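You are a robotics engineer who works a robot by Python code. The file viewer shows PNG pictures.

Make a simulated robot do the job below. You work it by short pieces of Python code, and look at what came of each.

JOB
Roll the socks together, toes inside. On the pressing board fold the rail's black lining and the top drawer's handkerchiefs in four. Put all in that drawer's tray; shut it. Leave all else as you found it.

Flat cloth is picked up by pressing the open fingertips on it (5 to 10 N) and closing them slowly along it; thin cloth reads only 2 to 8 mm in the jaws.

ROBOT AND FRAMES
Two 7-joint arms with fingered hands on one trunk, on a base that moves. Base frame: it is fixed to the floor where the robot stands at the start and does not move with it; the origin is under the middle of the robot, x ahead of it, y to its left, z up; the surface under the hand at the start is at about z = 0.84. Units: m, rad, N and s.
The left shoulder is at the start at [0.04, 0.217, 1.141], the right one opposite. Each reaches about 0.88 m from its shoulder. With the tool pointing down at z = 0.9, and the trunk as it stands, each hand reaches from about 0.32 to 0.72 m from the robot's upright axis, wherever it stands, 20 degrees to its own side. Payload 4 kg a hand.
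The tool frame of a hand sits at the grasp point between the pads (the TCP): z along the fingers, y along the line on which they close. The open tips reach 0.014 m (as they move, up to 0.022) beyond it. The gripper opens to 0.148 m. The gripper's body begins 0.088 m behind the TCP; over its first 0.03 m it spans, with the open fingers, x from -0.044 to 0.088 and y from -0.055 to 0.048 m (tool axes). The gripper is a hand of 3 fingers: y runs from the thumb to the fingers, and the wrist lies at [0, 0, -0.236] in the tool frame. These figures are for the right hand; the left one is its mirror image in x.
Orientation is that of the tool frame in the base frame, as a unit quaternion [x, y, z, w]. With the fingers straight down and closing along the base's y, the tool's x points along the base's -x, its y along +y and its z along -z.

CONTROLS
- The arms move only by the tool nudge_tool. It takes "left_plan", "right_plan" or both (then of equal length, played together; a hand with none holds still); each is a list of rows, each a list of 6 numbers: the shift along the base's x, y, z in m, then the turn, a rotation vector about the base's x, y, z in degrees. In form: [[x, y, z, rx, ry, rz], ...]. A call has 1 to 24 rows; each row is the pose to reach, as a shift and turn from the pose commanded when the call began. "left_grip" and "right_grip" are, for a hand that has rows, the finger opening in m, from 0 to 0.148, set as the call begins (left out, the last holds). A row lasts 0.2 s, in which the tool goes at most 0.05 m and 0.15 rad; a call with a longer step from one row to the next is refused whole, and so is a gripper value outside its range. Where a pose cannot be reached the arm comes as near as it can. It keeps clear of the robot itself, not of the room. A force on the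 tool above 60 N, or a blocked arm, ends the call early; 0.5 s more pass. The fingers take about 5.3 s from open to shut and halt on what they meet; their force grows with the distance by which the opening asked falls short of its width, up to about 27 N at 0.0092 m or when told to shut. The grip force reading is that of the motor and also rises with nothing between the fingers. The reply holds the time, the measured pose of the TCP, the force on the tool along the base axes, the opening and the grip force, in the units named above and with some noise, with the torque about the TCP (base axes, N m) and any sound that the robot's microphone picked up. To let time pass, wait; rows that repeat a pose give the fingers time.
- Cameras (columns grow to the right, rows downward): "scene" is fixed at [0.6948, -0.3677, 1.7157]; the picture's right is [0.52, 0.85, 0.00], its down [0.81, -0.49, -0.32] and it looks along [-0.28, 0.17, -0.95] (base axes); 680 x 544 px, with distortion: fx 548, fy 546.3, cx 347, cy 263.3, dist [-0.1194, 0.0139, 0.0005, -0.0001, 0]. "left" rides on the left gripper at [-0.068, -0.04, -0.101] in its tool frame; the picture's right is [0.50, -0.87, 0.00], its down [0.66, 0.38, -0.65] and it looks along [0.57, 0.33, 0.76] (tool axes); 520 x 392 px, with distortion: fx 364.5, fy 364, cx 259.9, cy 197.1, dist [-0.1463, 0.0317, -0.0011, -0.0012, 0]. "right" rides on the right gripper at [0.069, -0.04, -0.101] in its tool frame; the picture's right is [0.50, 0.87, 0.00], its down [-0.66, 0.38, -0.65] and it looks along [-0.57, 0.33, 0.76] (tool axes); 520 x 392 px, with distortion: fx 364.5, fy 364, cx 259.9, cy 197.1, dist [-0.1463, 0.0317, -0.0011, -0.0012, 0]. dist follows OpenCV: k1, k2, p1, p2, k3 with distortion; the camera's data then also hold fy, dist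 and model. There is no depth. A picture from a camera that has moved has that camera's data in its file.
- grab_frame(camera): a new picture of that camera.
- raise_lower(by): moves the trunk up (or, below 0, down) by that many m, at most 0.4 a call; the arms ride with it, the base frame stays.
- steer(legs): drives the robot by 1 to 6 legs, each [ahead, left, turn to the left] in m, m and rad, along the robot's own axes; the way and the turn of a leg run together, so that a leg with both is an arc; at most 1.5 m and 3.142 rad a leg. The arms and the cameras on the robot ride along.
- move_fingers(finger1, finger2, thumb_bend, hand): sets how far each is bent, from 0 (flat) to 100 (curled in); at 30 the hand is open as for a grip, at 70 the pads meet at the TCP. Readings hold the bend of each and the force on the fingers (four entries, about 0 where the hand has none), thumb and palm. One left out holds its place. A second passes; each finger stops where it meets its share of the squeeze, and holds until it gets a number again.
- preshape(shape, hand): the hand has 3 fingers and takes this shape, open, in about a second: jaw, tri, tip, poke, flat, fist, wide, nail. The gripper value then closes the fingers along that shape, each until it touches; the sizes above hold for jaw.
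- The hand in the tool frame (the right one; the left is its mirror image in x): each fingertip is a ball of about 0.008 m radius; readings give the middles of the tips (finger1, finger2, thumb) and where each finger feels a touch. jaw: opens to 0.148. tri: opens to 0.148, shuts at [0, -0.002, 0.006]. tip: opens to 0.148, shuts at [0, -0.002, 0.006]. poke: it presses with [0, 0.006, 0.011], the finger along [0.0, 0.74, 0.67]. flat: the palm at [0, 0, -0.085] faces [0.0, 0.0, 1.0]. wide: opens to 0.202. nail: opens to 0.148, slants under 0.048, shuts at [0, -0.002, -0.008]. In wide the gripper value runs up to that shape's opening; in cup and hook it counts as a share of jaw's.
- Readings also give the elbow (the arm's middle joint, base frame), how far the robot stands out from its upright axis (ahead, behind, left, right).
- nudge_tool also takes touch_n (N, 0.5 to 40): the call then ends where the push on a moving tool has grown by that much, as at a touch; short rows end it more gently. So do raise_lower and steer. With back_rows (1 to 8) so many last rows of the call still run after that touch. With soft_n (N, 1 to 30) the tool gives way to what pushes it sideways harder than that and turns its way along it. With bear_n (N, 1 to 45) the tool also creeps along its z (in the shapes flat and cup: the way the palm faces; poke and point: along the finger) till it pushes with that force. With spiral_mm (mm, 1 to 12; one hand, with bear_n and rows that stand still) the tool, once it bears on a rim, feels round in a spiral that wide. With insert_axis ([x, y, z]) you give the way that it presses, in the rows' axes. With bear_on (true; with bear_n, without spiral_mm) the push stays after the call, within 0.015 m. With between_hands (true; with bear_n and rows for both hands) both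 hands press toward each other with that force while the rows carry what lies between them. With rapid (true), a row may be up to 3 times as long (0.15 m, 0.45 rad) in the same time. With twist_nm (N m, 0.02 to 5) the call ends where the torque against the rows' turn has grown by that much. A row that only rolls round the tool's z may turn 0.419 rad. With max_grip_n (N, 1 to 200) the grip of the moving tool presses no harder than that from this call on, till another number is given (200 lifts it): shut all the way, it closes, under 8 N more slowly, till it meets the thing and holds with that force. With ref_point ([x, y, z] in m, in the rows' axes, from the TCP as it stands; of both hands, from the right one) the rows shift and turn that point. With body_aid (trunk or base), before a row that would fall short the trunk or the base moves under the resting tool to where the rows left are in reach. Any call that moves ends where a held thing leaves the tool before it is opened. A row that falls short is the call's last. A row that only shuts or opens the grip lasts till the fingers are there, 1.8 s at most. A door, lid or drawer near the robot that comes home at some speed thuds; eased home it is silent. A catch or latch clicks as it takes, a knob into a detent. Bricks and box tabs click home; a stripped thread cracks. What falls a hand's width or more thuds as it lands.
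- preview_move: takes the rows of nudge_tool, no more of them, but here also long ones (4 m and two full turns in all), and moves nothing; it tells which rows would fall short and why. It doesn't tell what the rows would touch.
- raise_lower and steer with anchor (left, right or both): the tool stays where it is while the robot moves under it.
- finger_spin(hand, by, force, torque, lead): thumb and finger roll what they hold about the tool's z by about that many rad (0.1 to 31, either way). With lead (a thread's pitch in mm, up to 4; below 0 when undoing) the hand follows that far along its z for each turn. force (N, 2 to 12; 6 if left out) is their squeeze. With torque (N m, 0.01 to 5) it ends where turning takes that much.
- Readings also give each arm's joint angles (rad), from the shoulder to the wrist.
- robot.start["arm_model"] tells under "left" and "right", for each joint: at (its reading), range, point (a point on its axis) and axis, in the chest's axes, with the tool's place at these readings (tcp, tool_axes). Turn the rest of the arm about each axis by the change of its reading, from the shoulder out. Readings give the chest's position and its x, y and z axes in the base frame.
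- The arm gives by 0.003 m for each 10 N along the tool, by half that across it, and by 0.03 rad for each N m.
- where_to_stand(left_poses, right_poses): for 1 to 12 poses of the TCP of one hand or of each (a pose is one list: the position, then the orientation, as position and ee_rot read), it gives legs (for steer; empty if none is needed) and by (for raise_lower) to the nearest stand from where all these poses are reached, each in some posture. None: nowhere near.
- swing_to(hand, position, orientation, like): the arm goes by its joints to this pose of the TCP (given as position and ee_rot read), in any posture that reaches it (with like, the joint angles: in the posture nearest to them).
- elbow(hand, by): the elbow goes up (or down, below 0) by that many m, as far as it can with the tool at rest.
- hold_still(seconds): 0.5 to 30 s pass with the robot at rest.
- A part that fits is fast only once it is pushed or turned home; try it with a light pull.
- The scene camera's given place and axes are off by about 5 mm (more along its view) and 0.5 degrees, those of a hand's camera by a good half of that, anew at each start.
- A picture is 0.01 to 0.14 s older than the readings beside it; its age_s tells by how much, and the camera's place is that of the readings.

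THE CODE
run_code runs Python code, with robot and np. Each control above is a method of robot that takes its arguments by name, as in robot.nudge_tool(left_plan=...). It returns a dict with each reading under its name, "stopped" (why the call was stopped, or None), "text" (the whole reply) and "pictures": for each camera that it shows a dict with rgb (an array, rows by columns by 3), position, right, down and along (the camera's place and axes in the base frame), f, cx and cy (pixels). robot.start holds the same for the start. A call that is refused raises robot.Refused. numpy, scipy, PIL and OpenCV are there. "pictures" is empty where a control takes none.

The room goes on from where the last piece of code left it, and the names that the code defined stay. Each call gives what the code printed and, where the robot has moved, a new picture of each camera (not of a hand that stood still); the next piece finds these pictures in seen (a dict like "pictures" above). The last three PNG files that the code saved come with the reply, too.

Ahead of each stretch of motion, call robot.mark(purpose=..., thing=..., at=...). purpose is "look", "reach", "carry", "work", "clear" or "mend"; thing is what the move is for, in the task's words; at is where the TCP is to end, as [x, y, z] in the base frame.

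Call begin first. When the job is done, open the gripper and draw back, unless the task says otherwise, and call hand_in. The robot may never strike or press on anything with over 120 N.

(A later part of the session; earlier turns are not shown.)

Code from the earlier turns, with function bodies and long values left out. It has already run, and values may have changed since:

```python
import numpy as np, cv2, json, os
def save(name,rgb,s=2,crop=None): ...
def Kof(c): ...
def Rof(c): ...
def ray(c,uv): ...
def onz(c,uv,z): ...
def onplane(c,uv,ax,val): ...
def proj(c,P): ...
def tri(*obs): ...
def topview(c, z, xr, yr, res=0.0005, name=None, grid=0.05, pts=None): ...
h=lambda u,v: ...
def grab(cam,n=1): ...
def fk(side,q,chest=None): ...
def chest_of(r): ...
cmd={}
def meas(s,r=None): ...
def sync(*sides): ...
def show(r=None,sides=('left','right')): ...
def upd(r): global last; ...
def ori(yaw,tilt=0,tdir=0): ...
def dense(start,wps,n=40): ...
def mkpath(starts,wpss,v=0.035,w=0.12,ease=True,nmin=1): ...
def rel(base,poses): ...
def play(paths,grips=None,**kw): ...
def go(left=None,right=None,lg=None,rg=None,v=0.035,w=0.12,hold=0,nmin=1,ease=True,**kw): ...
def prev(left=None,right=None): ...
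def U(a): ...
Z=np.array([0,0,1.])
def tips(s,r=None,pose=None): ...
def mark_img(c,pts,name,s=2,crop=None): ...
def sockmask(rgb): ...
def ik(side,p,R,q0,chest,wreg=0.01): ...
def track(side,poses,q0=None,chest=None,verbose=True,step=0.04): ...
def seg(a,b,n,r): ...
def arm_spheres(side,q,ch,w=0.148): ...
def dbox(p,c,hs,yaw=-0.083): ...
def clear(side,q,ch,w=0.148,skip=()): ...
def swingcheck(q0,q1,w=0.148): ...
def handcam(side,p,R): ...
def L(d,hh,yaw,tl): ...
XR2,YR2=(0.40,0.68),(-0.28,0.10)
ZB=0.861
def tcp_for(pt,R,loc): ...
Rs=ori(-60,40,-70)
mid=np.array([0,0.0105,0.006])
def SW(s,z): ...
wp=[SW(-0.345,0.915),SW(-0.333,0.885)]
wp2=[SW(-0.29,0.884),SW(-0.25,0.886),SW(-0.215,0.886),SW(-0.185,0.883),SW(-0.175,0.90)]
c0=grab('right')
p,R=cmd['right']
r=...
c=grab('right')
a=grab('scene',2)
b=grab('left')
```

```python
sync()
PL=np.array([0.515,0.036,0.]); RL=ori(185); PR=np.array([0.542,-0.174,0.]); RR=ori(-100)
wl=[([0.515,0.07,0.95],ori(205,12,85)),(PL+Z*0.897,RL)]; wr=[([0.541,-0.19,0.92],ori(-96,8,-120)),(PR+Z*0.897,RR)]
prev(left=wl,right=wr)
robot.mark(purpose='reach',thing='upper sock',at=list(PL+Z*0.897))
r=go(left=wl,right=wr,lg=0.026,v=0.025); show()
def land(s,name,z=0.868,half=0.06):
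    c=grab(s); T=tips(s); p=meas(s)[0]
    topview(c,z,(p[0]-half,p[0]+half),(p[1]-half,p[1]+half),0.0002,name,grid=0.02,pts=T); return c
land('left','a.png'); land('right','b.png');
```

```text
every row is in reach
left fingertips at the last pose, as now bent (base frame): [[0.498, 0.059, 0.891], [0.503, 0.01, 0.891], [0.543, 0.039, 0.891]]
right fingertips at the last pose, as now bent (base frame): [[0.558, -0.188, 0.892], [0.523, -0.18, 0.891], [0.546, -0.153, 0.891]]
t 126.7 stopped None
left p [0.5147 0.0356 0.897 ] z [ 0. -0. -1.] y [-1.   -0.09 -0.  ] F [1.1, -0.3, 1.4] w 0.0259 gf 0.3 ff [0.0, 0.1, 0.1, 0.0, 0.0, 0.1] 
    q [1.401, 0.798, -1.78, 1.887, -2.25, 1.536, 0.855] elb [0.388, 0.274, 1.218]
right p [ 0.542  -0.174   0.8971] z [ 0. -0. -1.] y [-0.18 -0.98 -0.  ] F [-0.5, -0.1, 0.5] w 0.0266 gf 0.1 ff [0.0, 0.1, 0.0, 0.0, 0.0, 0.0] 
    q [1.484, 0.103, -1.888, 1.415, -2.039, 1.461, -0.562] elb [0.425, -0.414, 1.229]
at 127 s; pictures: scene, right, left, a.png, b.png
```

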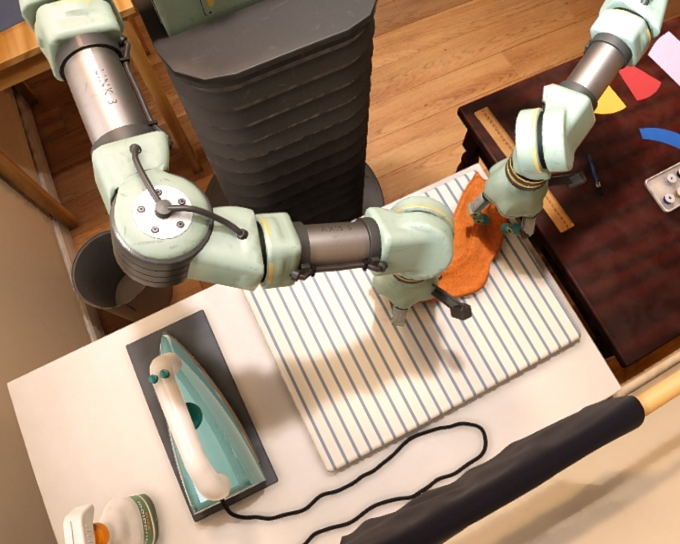

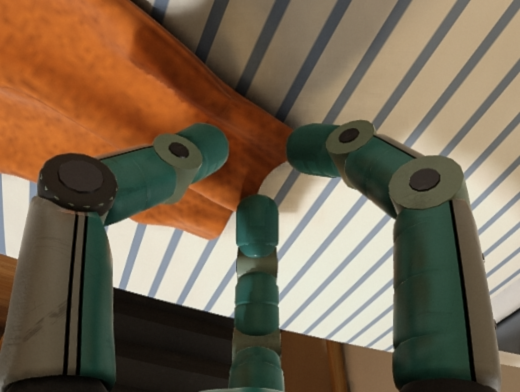

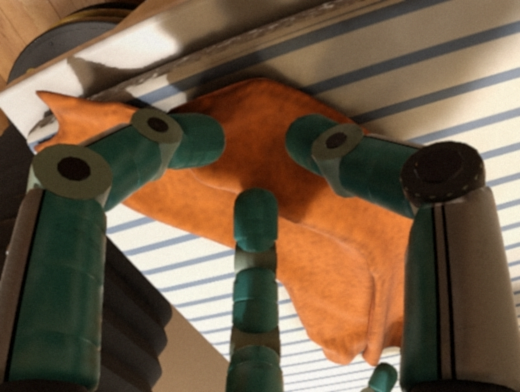

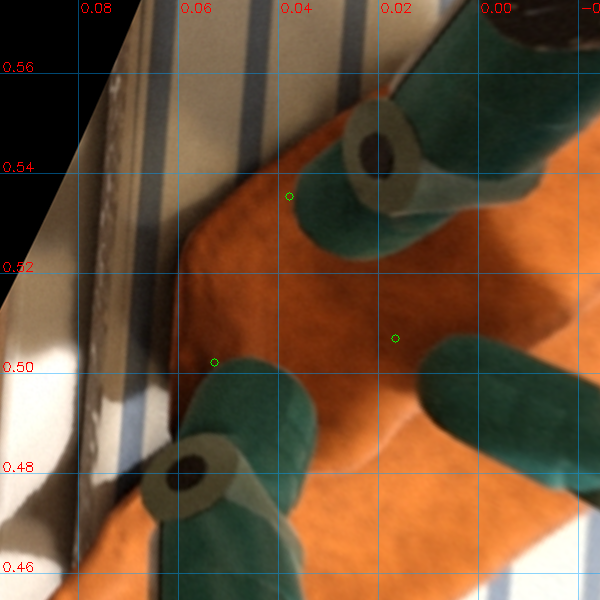

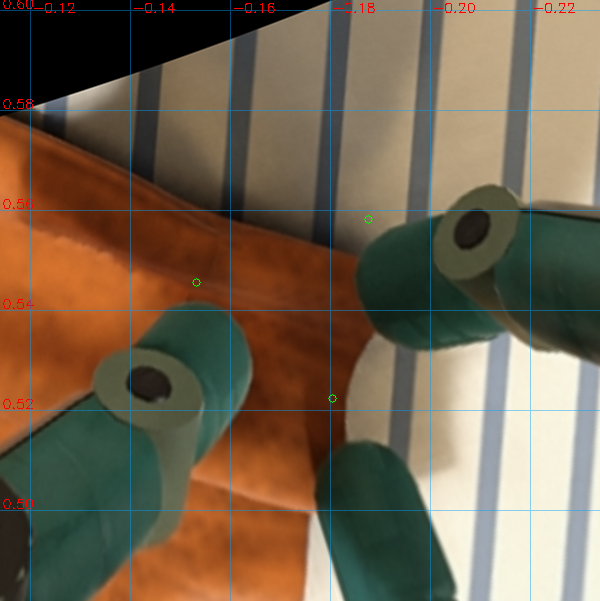

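```python
PR=PR+[-0.002,0.004,0]
robot.mark(purpose='reach',thing='upper sock',at=list(PL+Z*0.877))
r=go(left=[(PL+Z*0.881,RL)],right=[(PR+Z*0.881,RR)],v=0.008)
r=go(left=[cmd['left']],right=[cmd['right']],hold=3,bear_n=6); show()
r=go(left=[cmd['left']],right=[cmd['right']],lg=0.0,rg=0.0,hold=1,bear_n=6,max_grip_n=12); show(); print(r['left_fingertips'],r['right_fingertips'])
```

```text
t 129.5 stopped None
left p [0.514  0.0358 0.8793] z [ 0.01 -0.01 -1.  ] y [-1.   -0.09 -0.01] F [0.4, -0.6, 3.4] w 0.0263 gf 0.0 ff [0.0, 0.0, 0.0, 0.0, 0.0, 0.0] 
    q [1.363, 0.789, -1.784, 1.861, -2.269, 1.503, 0.862] elb [0.388, 0.272, 1.207]
right p [ 0.54   -0.1697  0.878 ] z [ 0.  0. -1.] y [-0.18 -0.98 -0.  ] F [-1.3, -1.0, 6.4] w 0.0266 gf 0.1 ff [0.0, 0.1, 0.0, 0.0, 0.0, 0.1] 
    q [1.445, 0.086, -1.899, 1.382, -2.054, 1.435, -0.557] elb [0.424, -0.408, 1.215]
t 131.7 stopped None
left p [0.5146 0.036  0.8795] z [ 0.01 -0.01 -1.  ] y [-1.   -0.09 -0.01] F [0.5, -0.4, 5.3] w 0.0 gf 11.6 ff [0.0, 0.0, 0.0, 0.1, 0.0, 0.0] 
    q [1.363, 0.789, -1.784, 1.861, -2.269, 1.504, 0.86] elb [0.388, 0.272, 1.207]
right p [ 0.54   -0.1694  0.8789] z [ 0.  0. -1.] y [-0.18 -0.98 -0.  ] F [-0.7, 0.4, 4.9] w 0.0 gf 11.7 ff [0.0, 0.1, 0.0, 0.0, 0.0, 0.0] 
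    q [1.449, 0.086, -1.899, 1.384, -2.053, 1.435, -0.555] elb [0.424, -0.407, 1.216]
[[-0.0064, 0.0053, 0.007], [0.0082, 0.0057, 0.0073], [0.0003, -0.0061, 0.0064]] [[0.0064, 0.0043, 0.0069], [-0.0081, 0.0039, 0.0062], [0.0004, -0.0087, 0.0075]]
at 132 s; pictures: scene, right, left
```

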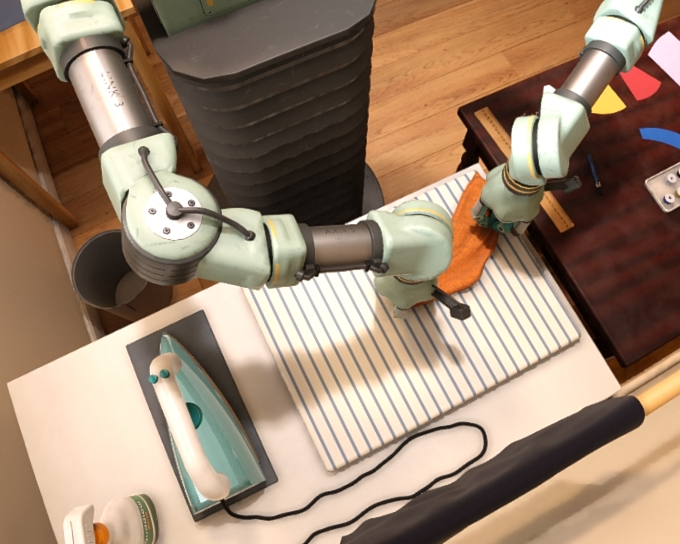

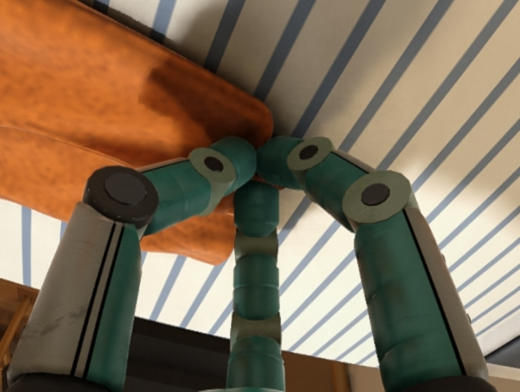

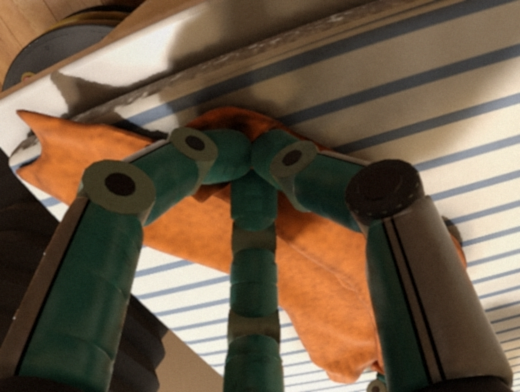

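```python
robot.mark(purpose='carry',thing='upper sock',at=list(PL+[-0.008,0,0.92]))
r=go(left=[(PL+[-0.008,0.0,0.92],RL)],right=[(PR+[-0.005,0.002,0.92],RR)],v=0.012); sync(); show()
a=grab('scene'); topview(a,0.880,XR2,YR2,0.00035,'top.png',grid=0.02)
save('a.png',grab('left')['rgb'],2); save('b.png',grab('right')['rgb'],2)
```

```text
t 133.7 stopped None
left p [0.5071 0.0361 0.9183] z [-0. -0. -1.] y [-1.   -0.09  0.  ] F [-0.3, 0.1, 0.6] w 0.0 gf 12.1 ff [0.0, 0.0, 0.0, 0.0, 0.0, 0.0] 
    q [1.442, 0.815, -1.77, 1.937, -2.236, 1.587, 0.857] elb [0.386, 0.279, 1.229]
right p [ 0.535  -0.1681  0.9168] z [ 0. -0. -1.] y [-0.18 -0.98 -0.  ] F [0.3, -0.6, 0.1] w 0.0 gf 11.7 ff [0.1, 0.0, 0.0, 0.0, 0.1, 0.0] 
    q [1.52, 0.103, -1.88, 1.463, -2.026, 1.485, -0.534] elb [0.426, -0.414, 1.243]
at 134 s; pictures: scene, right, left, top.png, a.png, b.png
```

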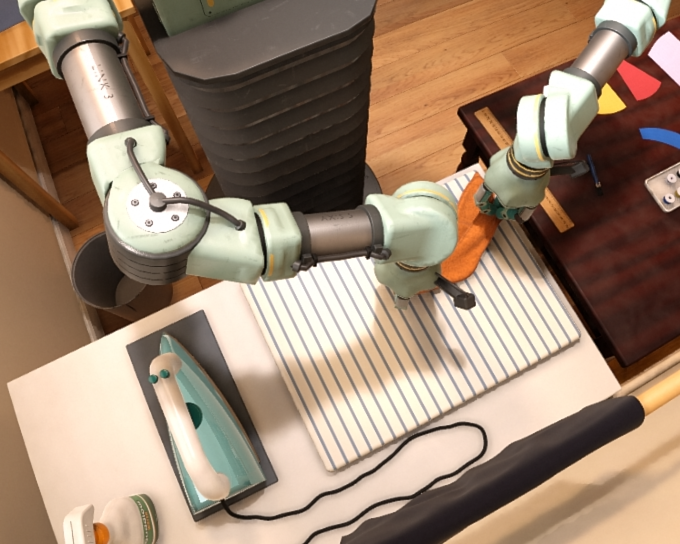

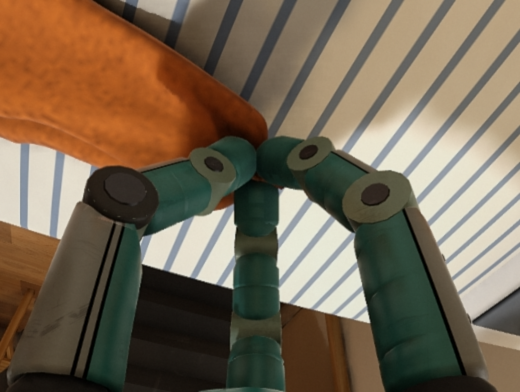

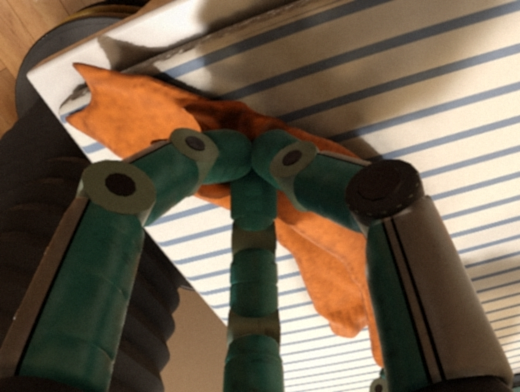

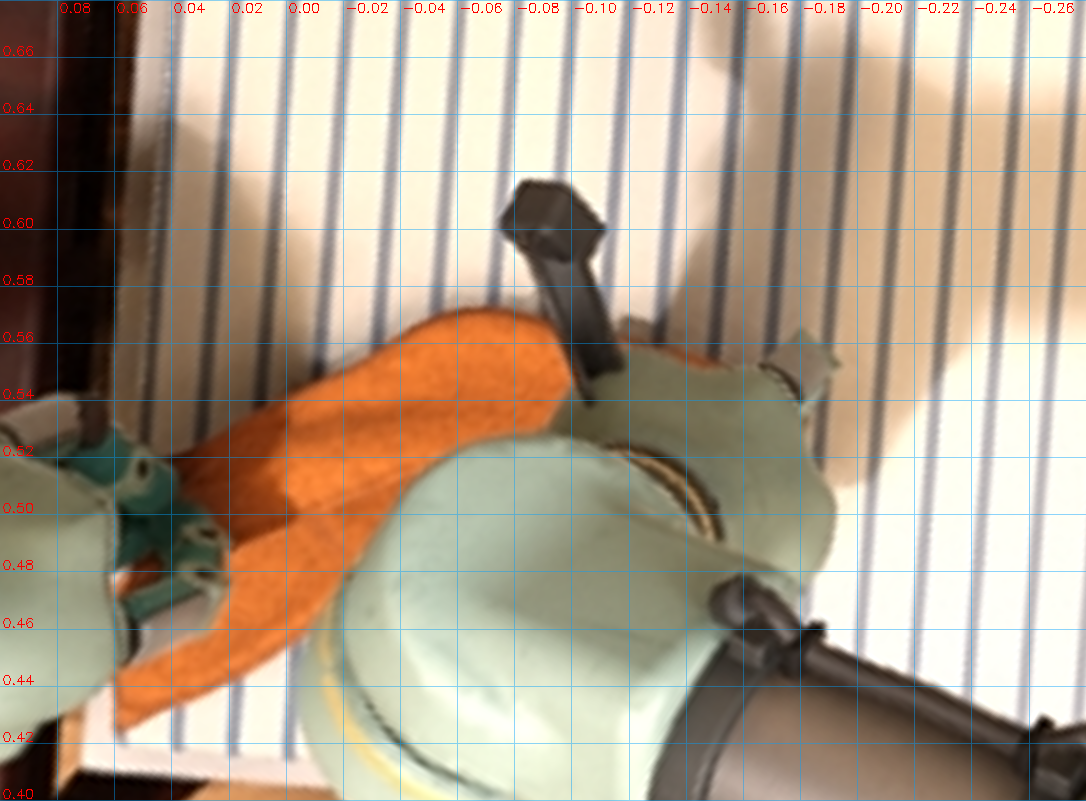

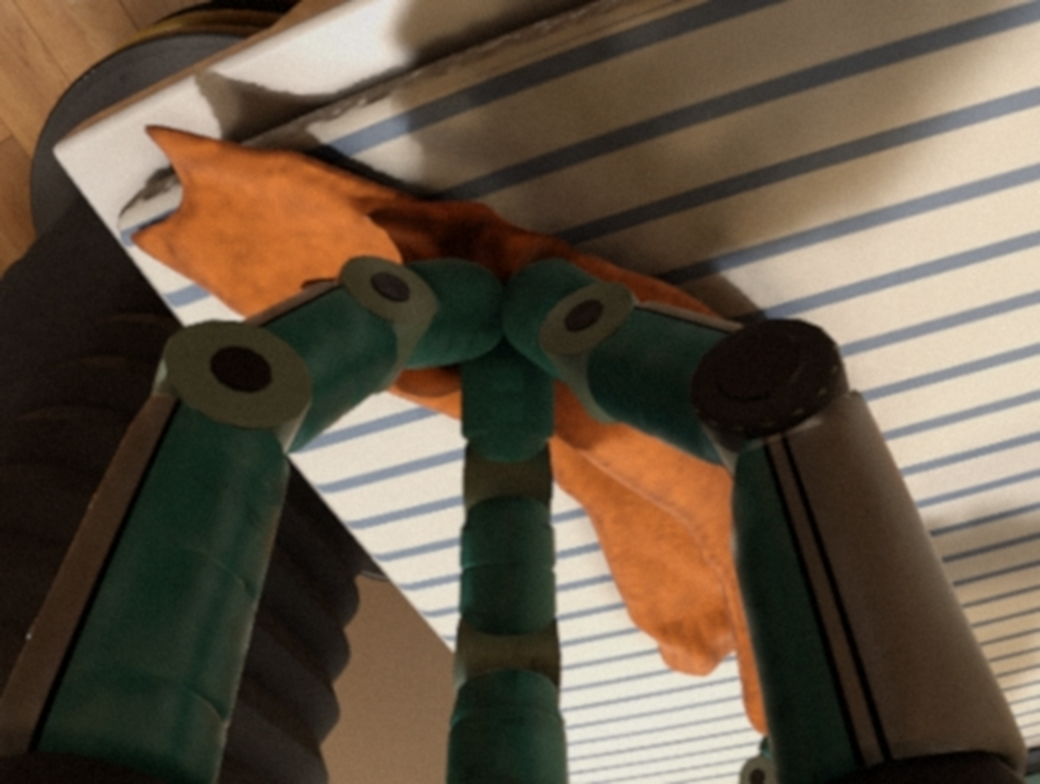

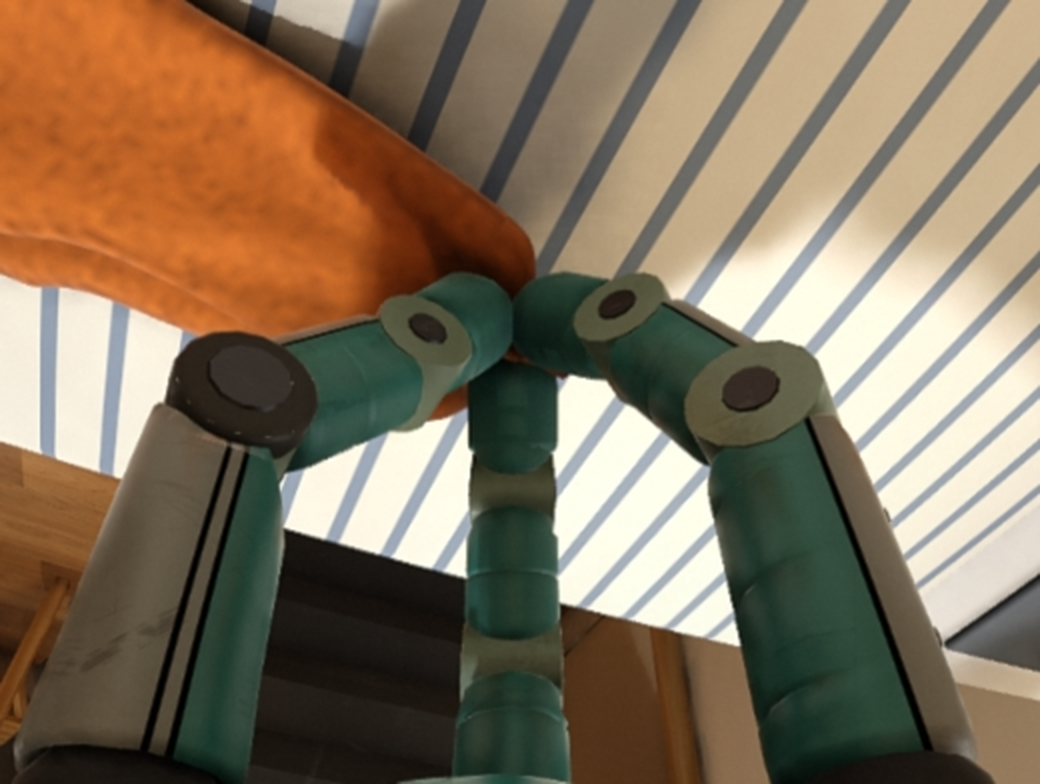

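```python
wl=[([0.482,0.037,0.918],RL),([0.467,0.038,0.902],ori(187)),([0.464,0.038,0.890],ori(188))]
wr=[([0.519,-0.166,0.917],RR),([0.511,-0.164,0.902],ori(-96)),([0.509,-0.165,0.890],ori(-94))]
robot.mark(purpose='carry',thing='upper sock',at=wl[-1][0])
r=go(left=wl,right=wr,v=0.01); show()
a=grab('scene'); topview(a,0.876,XR2,YR2,0.00035,'top.png',grid=0.02)
save('a.png',grab('left')['rgb'],2); save('b.png',grab('right')['rgb'],2)
```

```text
t 135.8 stopped None
left p [0.4638 0.0381 0.8899] z [-0.  0. -1.] y [-0.99 -0.14 -0.  ] F [1.2, -0.2, 1.1] w 0.0 gf 12.5 ff [0.1, 0.0, 0.0, 0.0, 0.0, 0.0] 
    q [1.356, 0.852, -1.785, 2.07, -2.353, 1.571, 1.028] elb [0.373, 0.29, 1.208]
right p [ 0.5089 -0.1652  0.8906] z [-0.01  0.   -1.  ] y [-0.07 -1.    0.  ] F [-0.6, -0.8, 0.6] w 0.0 gf 11.9 ff [0.0, 0.0, 0.0, 0.1, 0.0, 0.0] 
    q [1.482, 0.106, -1.913, 1.532, -2.063, 1.442, -0.543] elb [0.425, -0.415, 1.228]
at 138 s; pictures: scene, right, left, top.png, a.png, b.png
```

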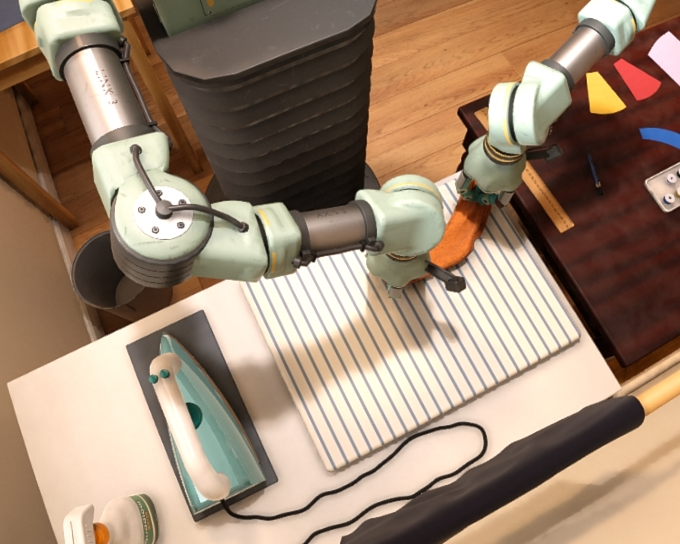

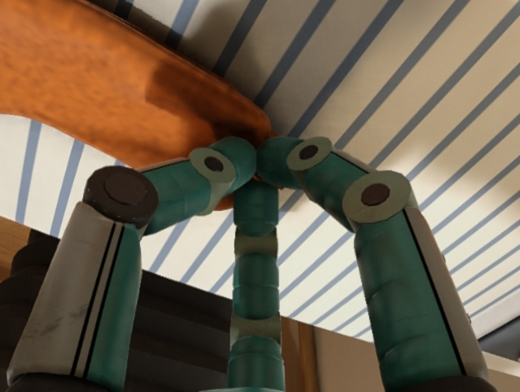

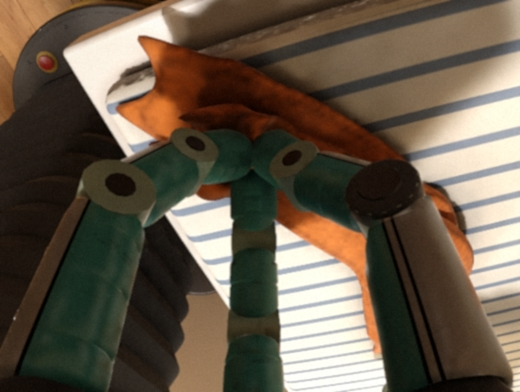

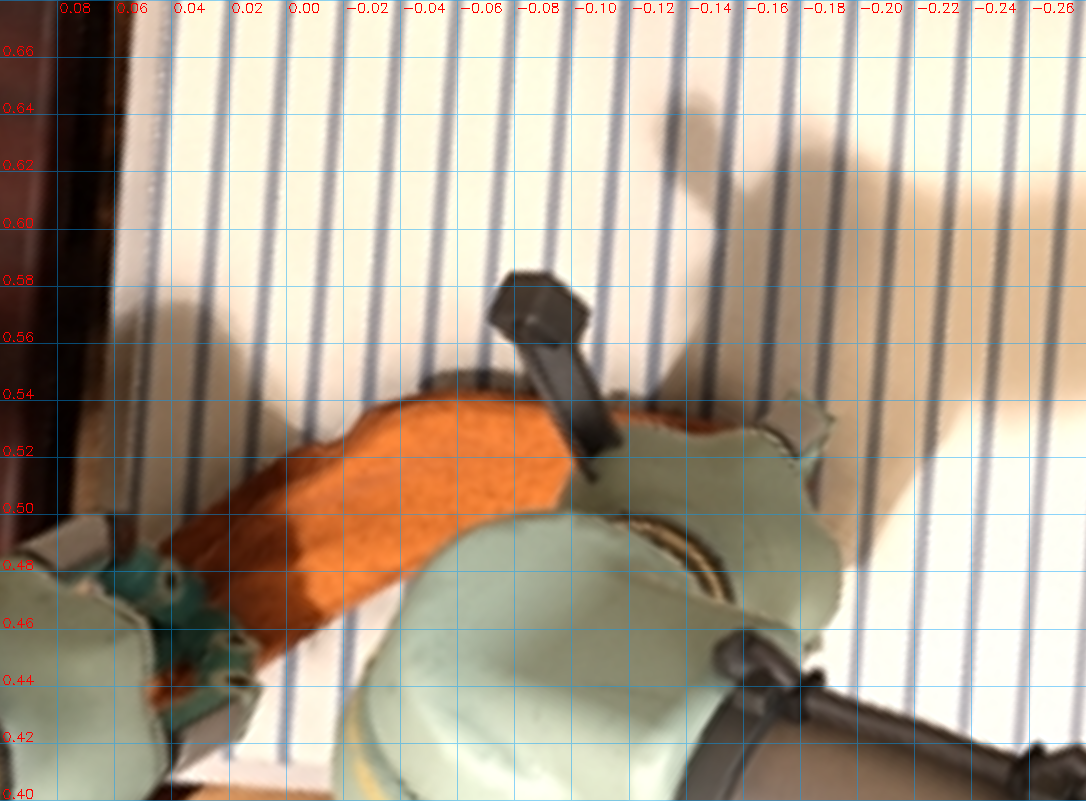

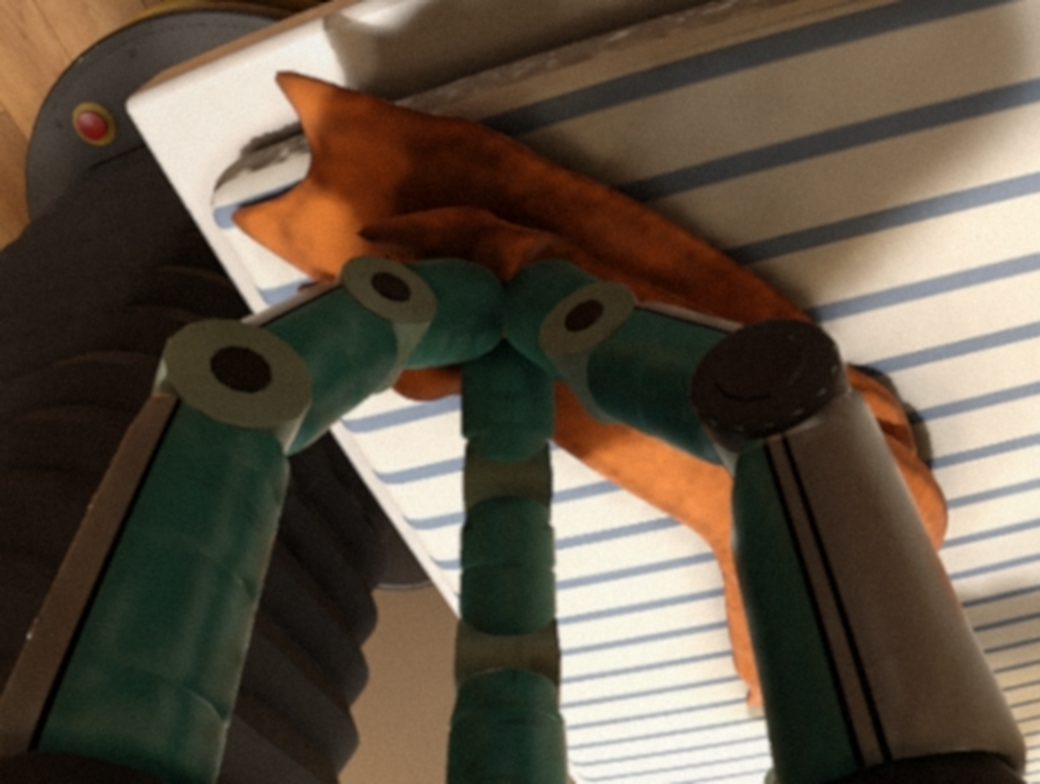

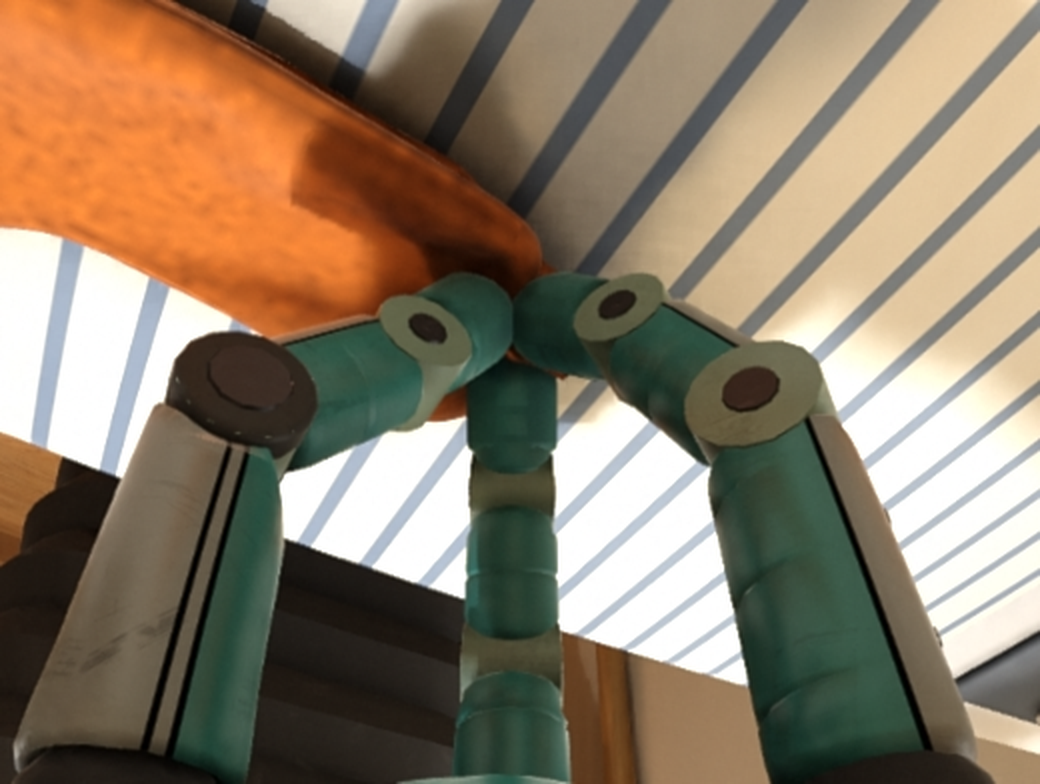

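```python
robot.mark(purpose='clear',thing='upper sock',at=[0.46,0.07,0.93])
r=go(left=[([0.469,0.039,0.888],ori(188))],right=[([0.511,-0.165,0.888],ori(-94))],v=0.006)
r=go(left=[cmd['left']],right=[cmd['right']],lg=0.03,rg=0.03,hold=3)
r=go(left=[([0.468,0.042,0.915],ori(188)),([0.45,0.085,0.925],ori(186,25,120))],right=[([0.511,-0.167,0.915],ori(-94)),([0.50,-0.26,0.96],ori(-90,25,-120))],v=0.02); sync(); show()
a=grab('scene',2); topview(a,0.874,XR2,YR2,0.00035,'top.png',grid=0.02)
save('a.png',grab('left')['rgb'],2); save('b.png',grab('right')['rgb'],2)
```

```text
t 143.7 stopped None
left p [0.4499 0.0852 0.9243] z [ 0.21 -0.36 -0.91] y [-0.98 -0.13 -0.17] F [0.7, -0.4, 0.1] w 0.0306 gf 0.0 ff [0.0, 0.0, 0.0, 0.0, 0.0, 0.1] 
    q [1.194, 1.299, -1.623, 2.238, -2.208, 1.03, 0.901] elb [0.244, 0.389, 1.222]
right p [ 0.5001 -0.2605  0.9604] z [ 0.2   0.37 -0.91] y [ 0.04 -0.93 -0.36] F [0.1, 0.2, 1.2] w 0.0295 gf 0.1 ff [0.0, 0.0, 0.1, 0.0, 0.1, 0.1] 
    q [1.477, 0.668, -1.768, 2.033, -2.19, 1.122, -0.517] elb [0.348, -0.602, 1.236]
at 144 s; pictures: scene, right, left, top.png, a.png, b.png
```

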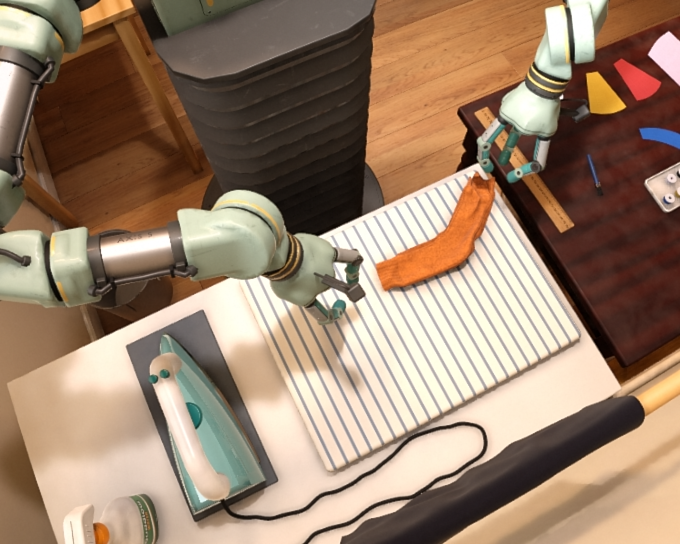

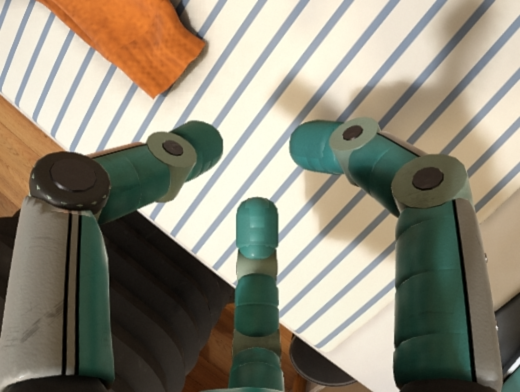

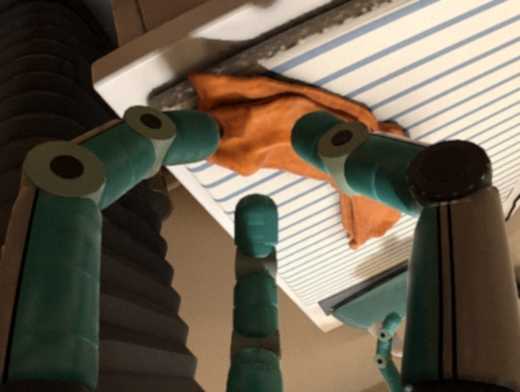

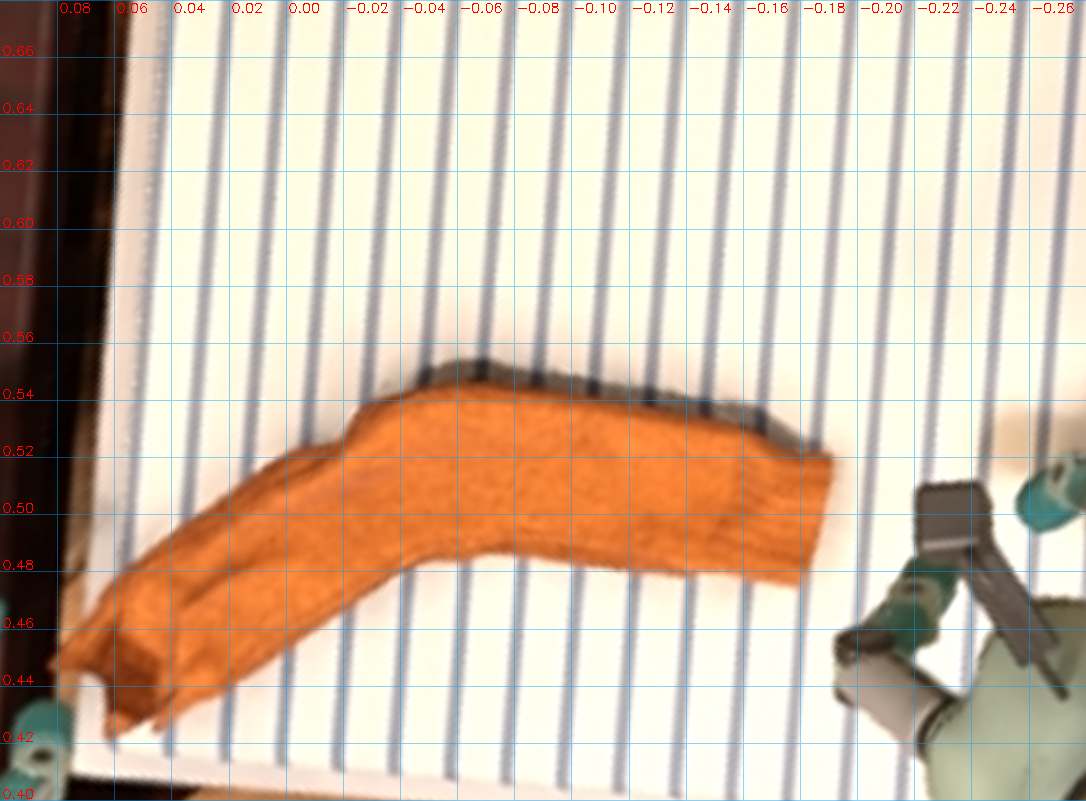

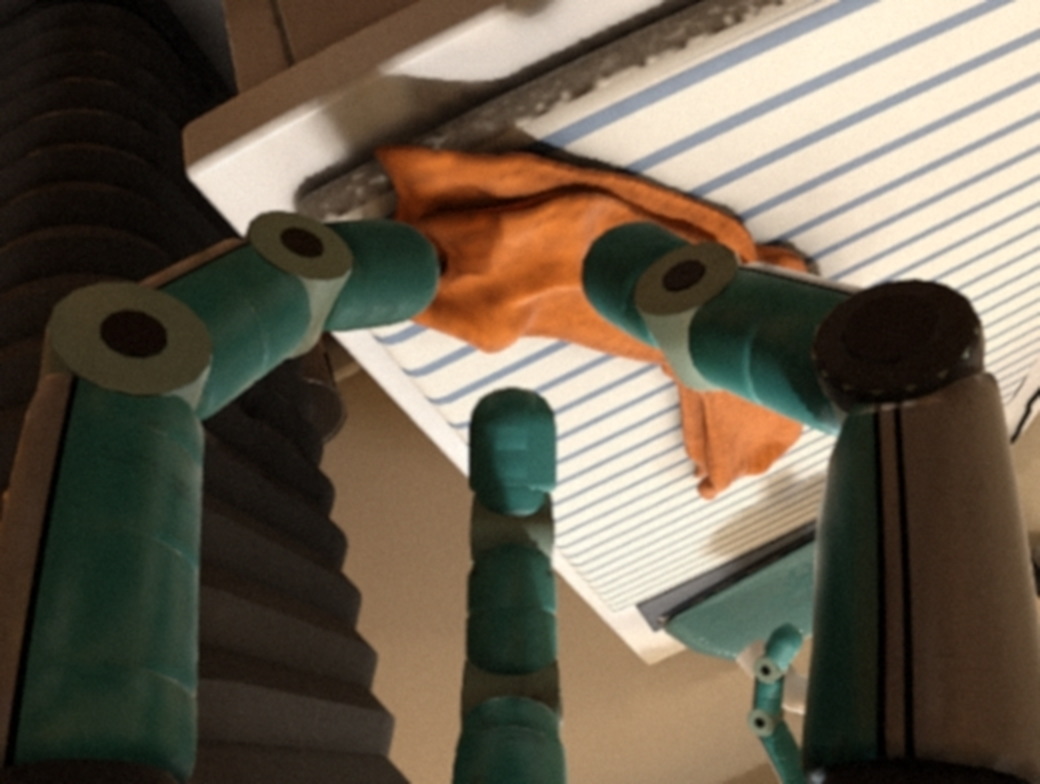

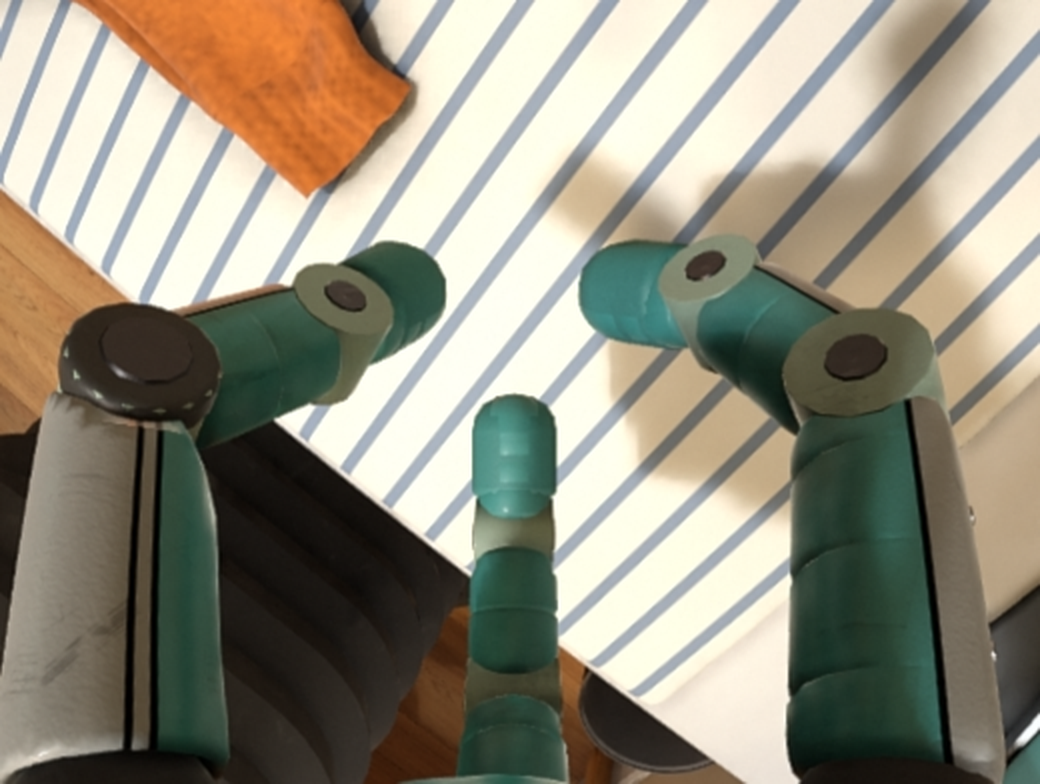

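```python
c1_=np.array([0.452,0.047,0.]); R1=ori(183)
wl=[([0.451,0.058,0.915],ori(184,10,120)),(c1_+Z*0.897,R1)]; wr=[([0.475,-0.32,1.01],ori(-90,20,-120)),([0.45,-0.38,1.06],ori(-90,15,-130))]
fold=[(c1_+Z*0.88,R1),(c1_+U(-57)*0.05+Z*0.893,ori(183,65,-57))]
prev(left=wl+fold,right=wr+wr[-1:]*2)
robot.mark(purpose='reach',thing='socks',at=list(c1_+Z*0.897))
r=go(left=wl,right=wr,lg=0.037,v=0.025); sync(); show()
land('left','a.png',0.872); track('left',fold)
```

```text
every row is in reach
left fingertips at the last pose, as now bent (base frame): [[0.471, 0.018, 0.913], [0.462, -0.006, 0.881], [0.496, 0.016, 0.88]]
right fingertips at the last pose, as now bent (base frame): [[0.471, -0.39, 1.055], [0.433, -0.389, 1.049], [0.451, -0.356, 1.059]]
t 146.6 stopped None
left p [0.4518 0.0466 0.8974] z [ 0.01 -0.   -1.  ] y [-1.   -0.06 -0.01] F [0.9, -0.4, 1.5] w 0.0364 gf 0.0 ff [0.0, 0.0, 0.0, 0.1, 0.0, 0.0] 
    q [1.372, 0.897, -1.796, 2.128, -2.36, 1.569, 0.963] elb [0.364, 0.303, 1.213]
right p [ 0.4504 -0.3798  1.0594] z [ 0.17  0.19 -0.97] y [ 0.02 -0.98 -0.19] F [0.1, 0.0, -0.2] w 0.0295 gf 0.1 ff [0.1, 0.0, 0.1, 0.1, 0.0, 0.0] 
    q [1.801, 0.939, -1.794, 2.227, -1.99, 1.435, -0.777] elb [0.274, -0.671, 1.318]
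[0.45 0.05 0.88] err 0.000 0.0 q [ 1.33  0.88 -1.81  2.08 -2.37  1.54  0.95] elb [0.37 0.3  1.2 ] wr [0.45 0.05 1.12]
[0.48 0.01 0.89] err 0.000 0.0 q [ 1.38 -0.12 -2.53  0.83 -2.05  2.47 -0.  ] elb [ 0.44 -0.03  1.18] wr [ 0.6  -0.17  0.99]
at 147 s; pictures: scene, right, left, a.png
```

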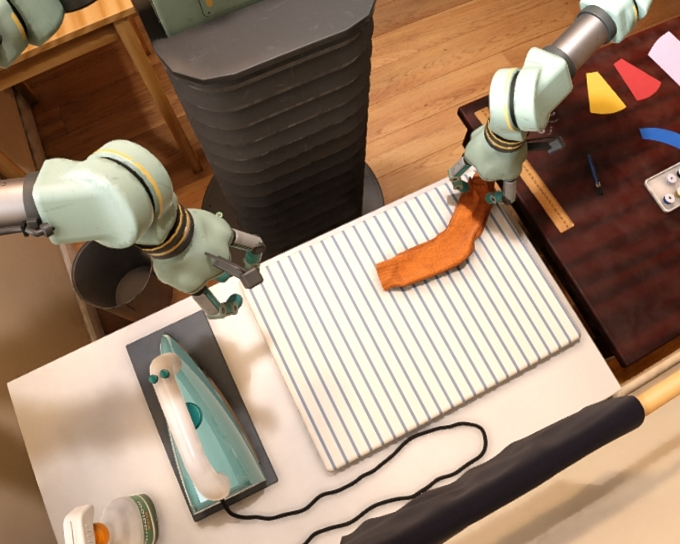

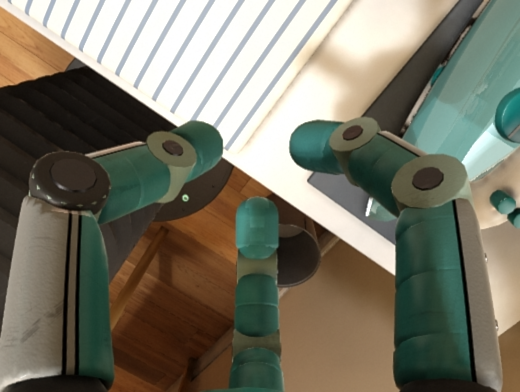

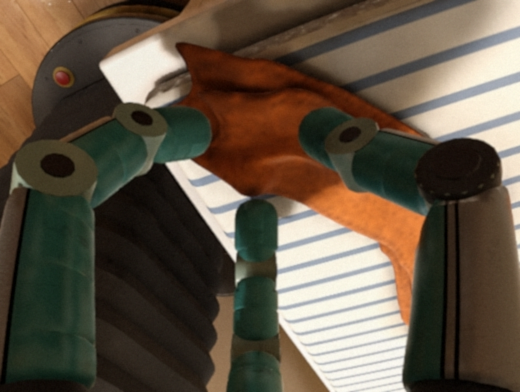

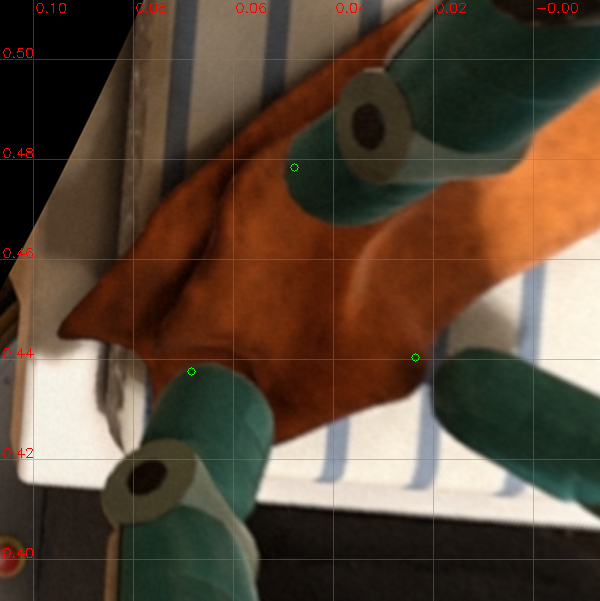

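```python
c1_=c1_+[0.001,0.003,0]
robot.mark(purpose='reach',thing='socks',at=list(c1_+Z*0.878))
r=go(left=[(c1_+Z*0.882,R1)],v=0.008)
r=go(left=[cmd['left']],hold=3,bear_n=7); show(sides=['left'])
c0=grab('left')
r=go(left=[cmd['left']],lg=0.0,hold=1,bear_n=7,max_grip_n=15); show(sides=['left']); print(r['left_fingertips'])
save('a.png',c0['rgb'],2); save('b.png',grab('left')['rgb'],2)
```

```text
t 148.5 stopped None
left p [0.4524 0.0505 0.8798] z [-0.    0.01 -1.  ] y [-1.   -0.05  0.  ] F [-0.1, -0.4, 3.1] w 0.0364 gf 0.1 ff [0.0, 0.1, 0.0, 0.0, 0.0, 0.0] 
    q [1.337, 0.89, -1.806, 2.091, -2.37, 1.541, 0.946] elb [0.363, 0.301, 1.204]
t 150.7 stopped None
left p [0.4532 0.05   0.8799] z [-0.  0. -1.] y [-1.   -0.05  0.  ] F [-0.3, -1.3, 6.2] w 0.0036 gf 15.0 ff [0.0, 0.0, 0.0, 0.0, 0.0, 0.0] 
    q [1.335, 0.89, -1.805, 2.087, -2.37, 1.539, 0.944] elb [0.363, 0.301, 1.204]
[[-0.0089, 0.0047, 0.0055], [0.0085, 0.0046, 0.0058], [0.0004, -0.0103, 0.006]]
at 152 s; pictures: scene, left, a.png, b.png
```

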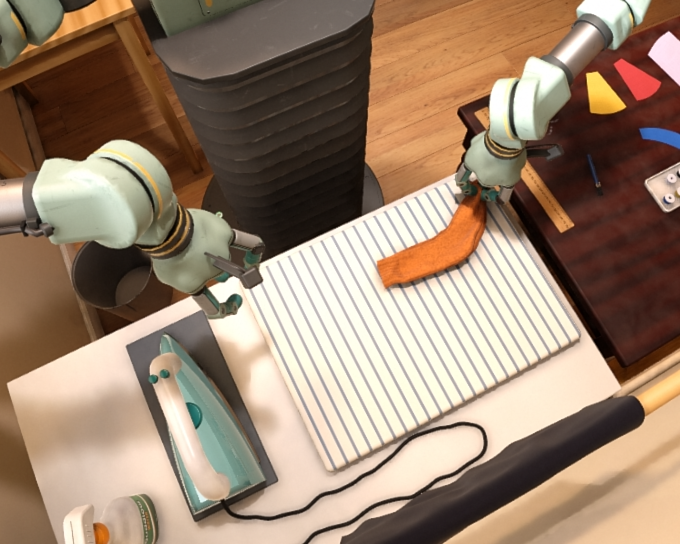

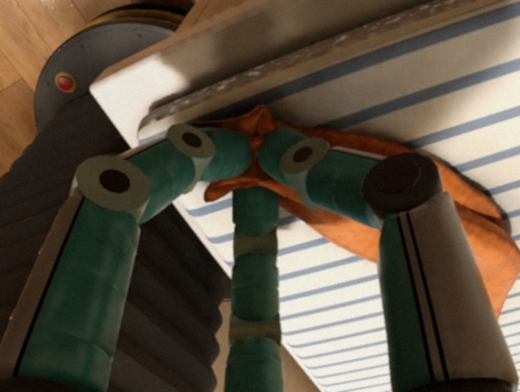

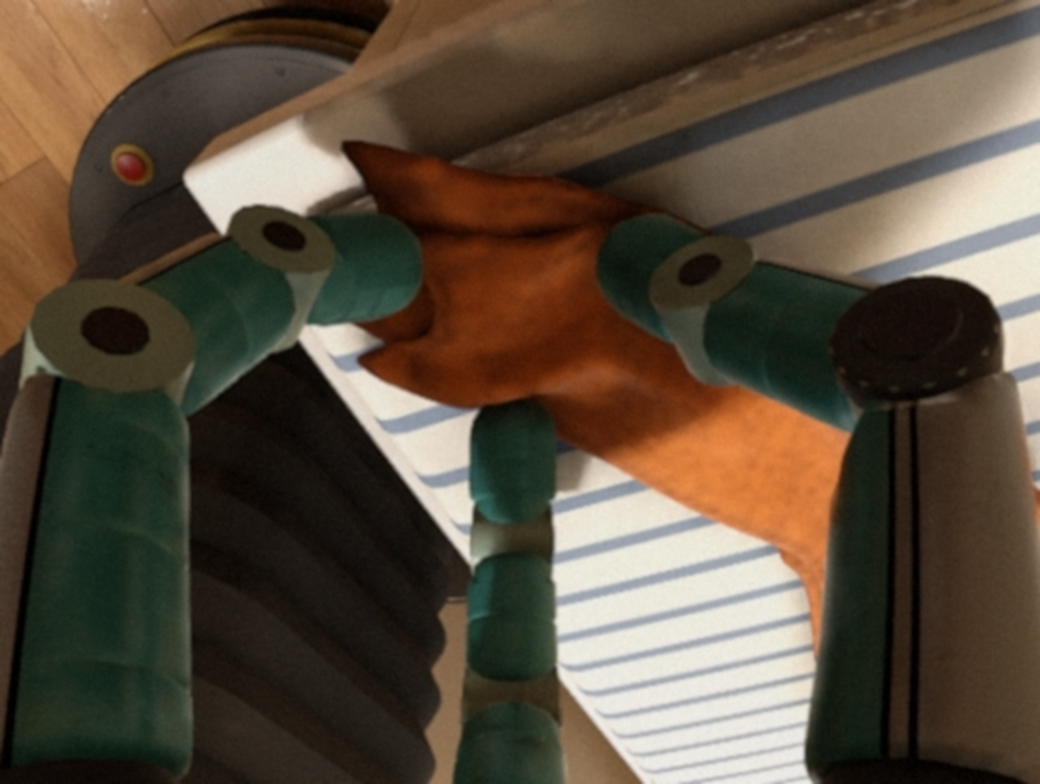

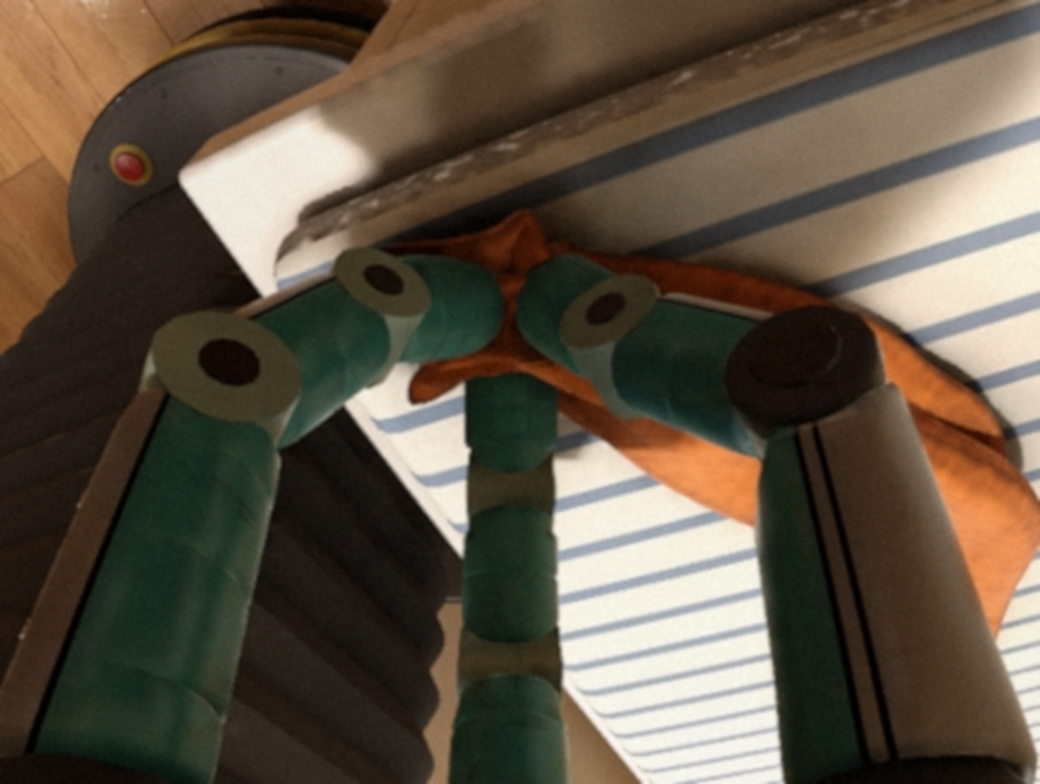

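```python
def F1(s,z,t): return (c1_+U(-57)*s+Z*(ZB+z),ori(183,t,-57))
wp=[F1(0.002,0.032,4),F1(0.014,0.054,20),F1(0.038,0.058,42),F1(0.058,0.045,58),F1(0.066,0.034,65)]
prev(left=wp)
robot.mark(purpose='work',thing='socks',at=list(wp[-1][0]))
r=go(left=wp,v=0.012,w=0.08); show(sides=['left'])
a=grab('scene'); save('a.png',a['rgb'],5,(370,150,560,320)); save('b.png',grab('left')['rgb'],2)
```

```text
every row is in reach
left fingertips at the last pose, as now bent (base frame): [[0.483, 0.003, 0.9], [0.479, -0.008, 0.886], [0.494, 0.002, 0.886]]
t 156.2 stopped None
left p [ 0.4883 -0.0053  0.8931] z [-0.5   0.76 -0.42] y [-0.84 -0.3   0.45] F [0.0, 0.5, 2.7] w 0.0032 gf 15.4 ff [0.0, 0.0, 0.0, 0.0, 0.1, 0.0] 
    q [1.365, -0.14, -2.52, 0.759, -2.108, 2.527, -0.08] elb [0.438, -0.04, 1.173]
at 156 s; pictures: scene, left, a.png, b.png
```

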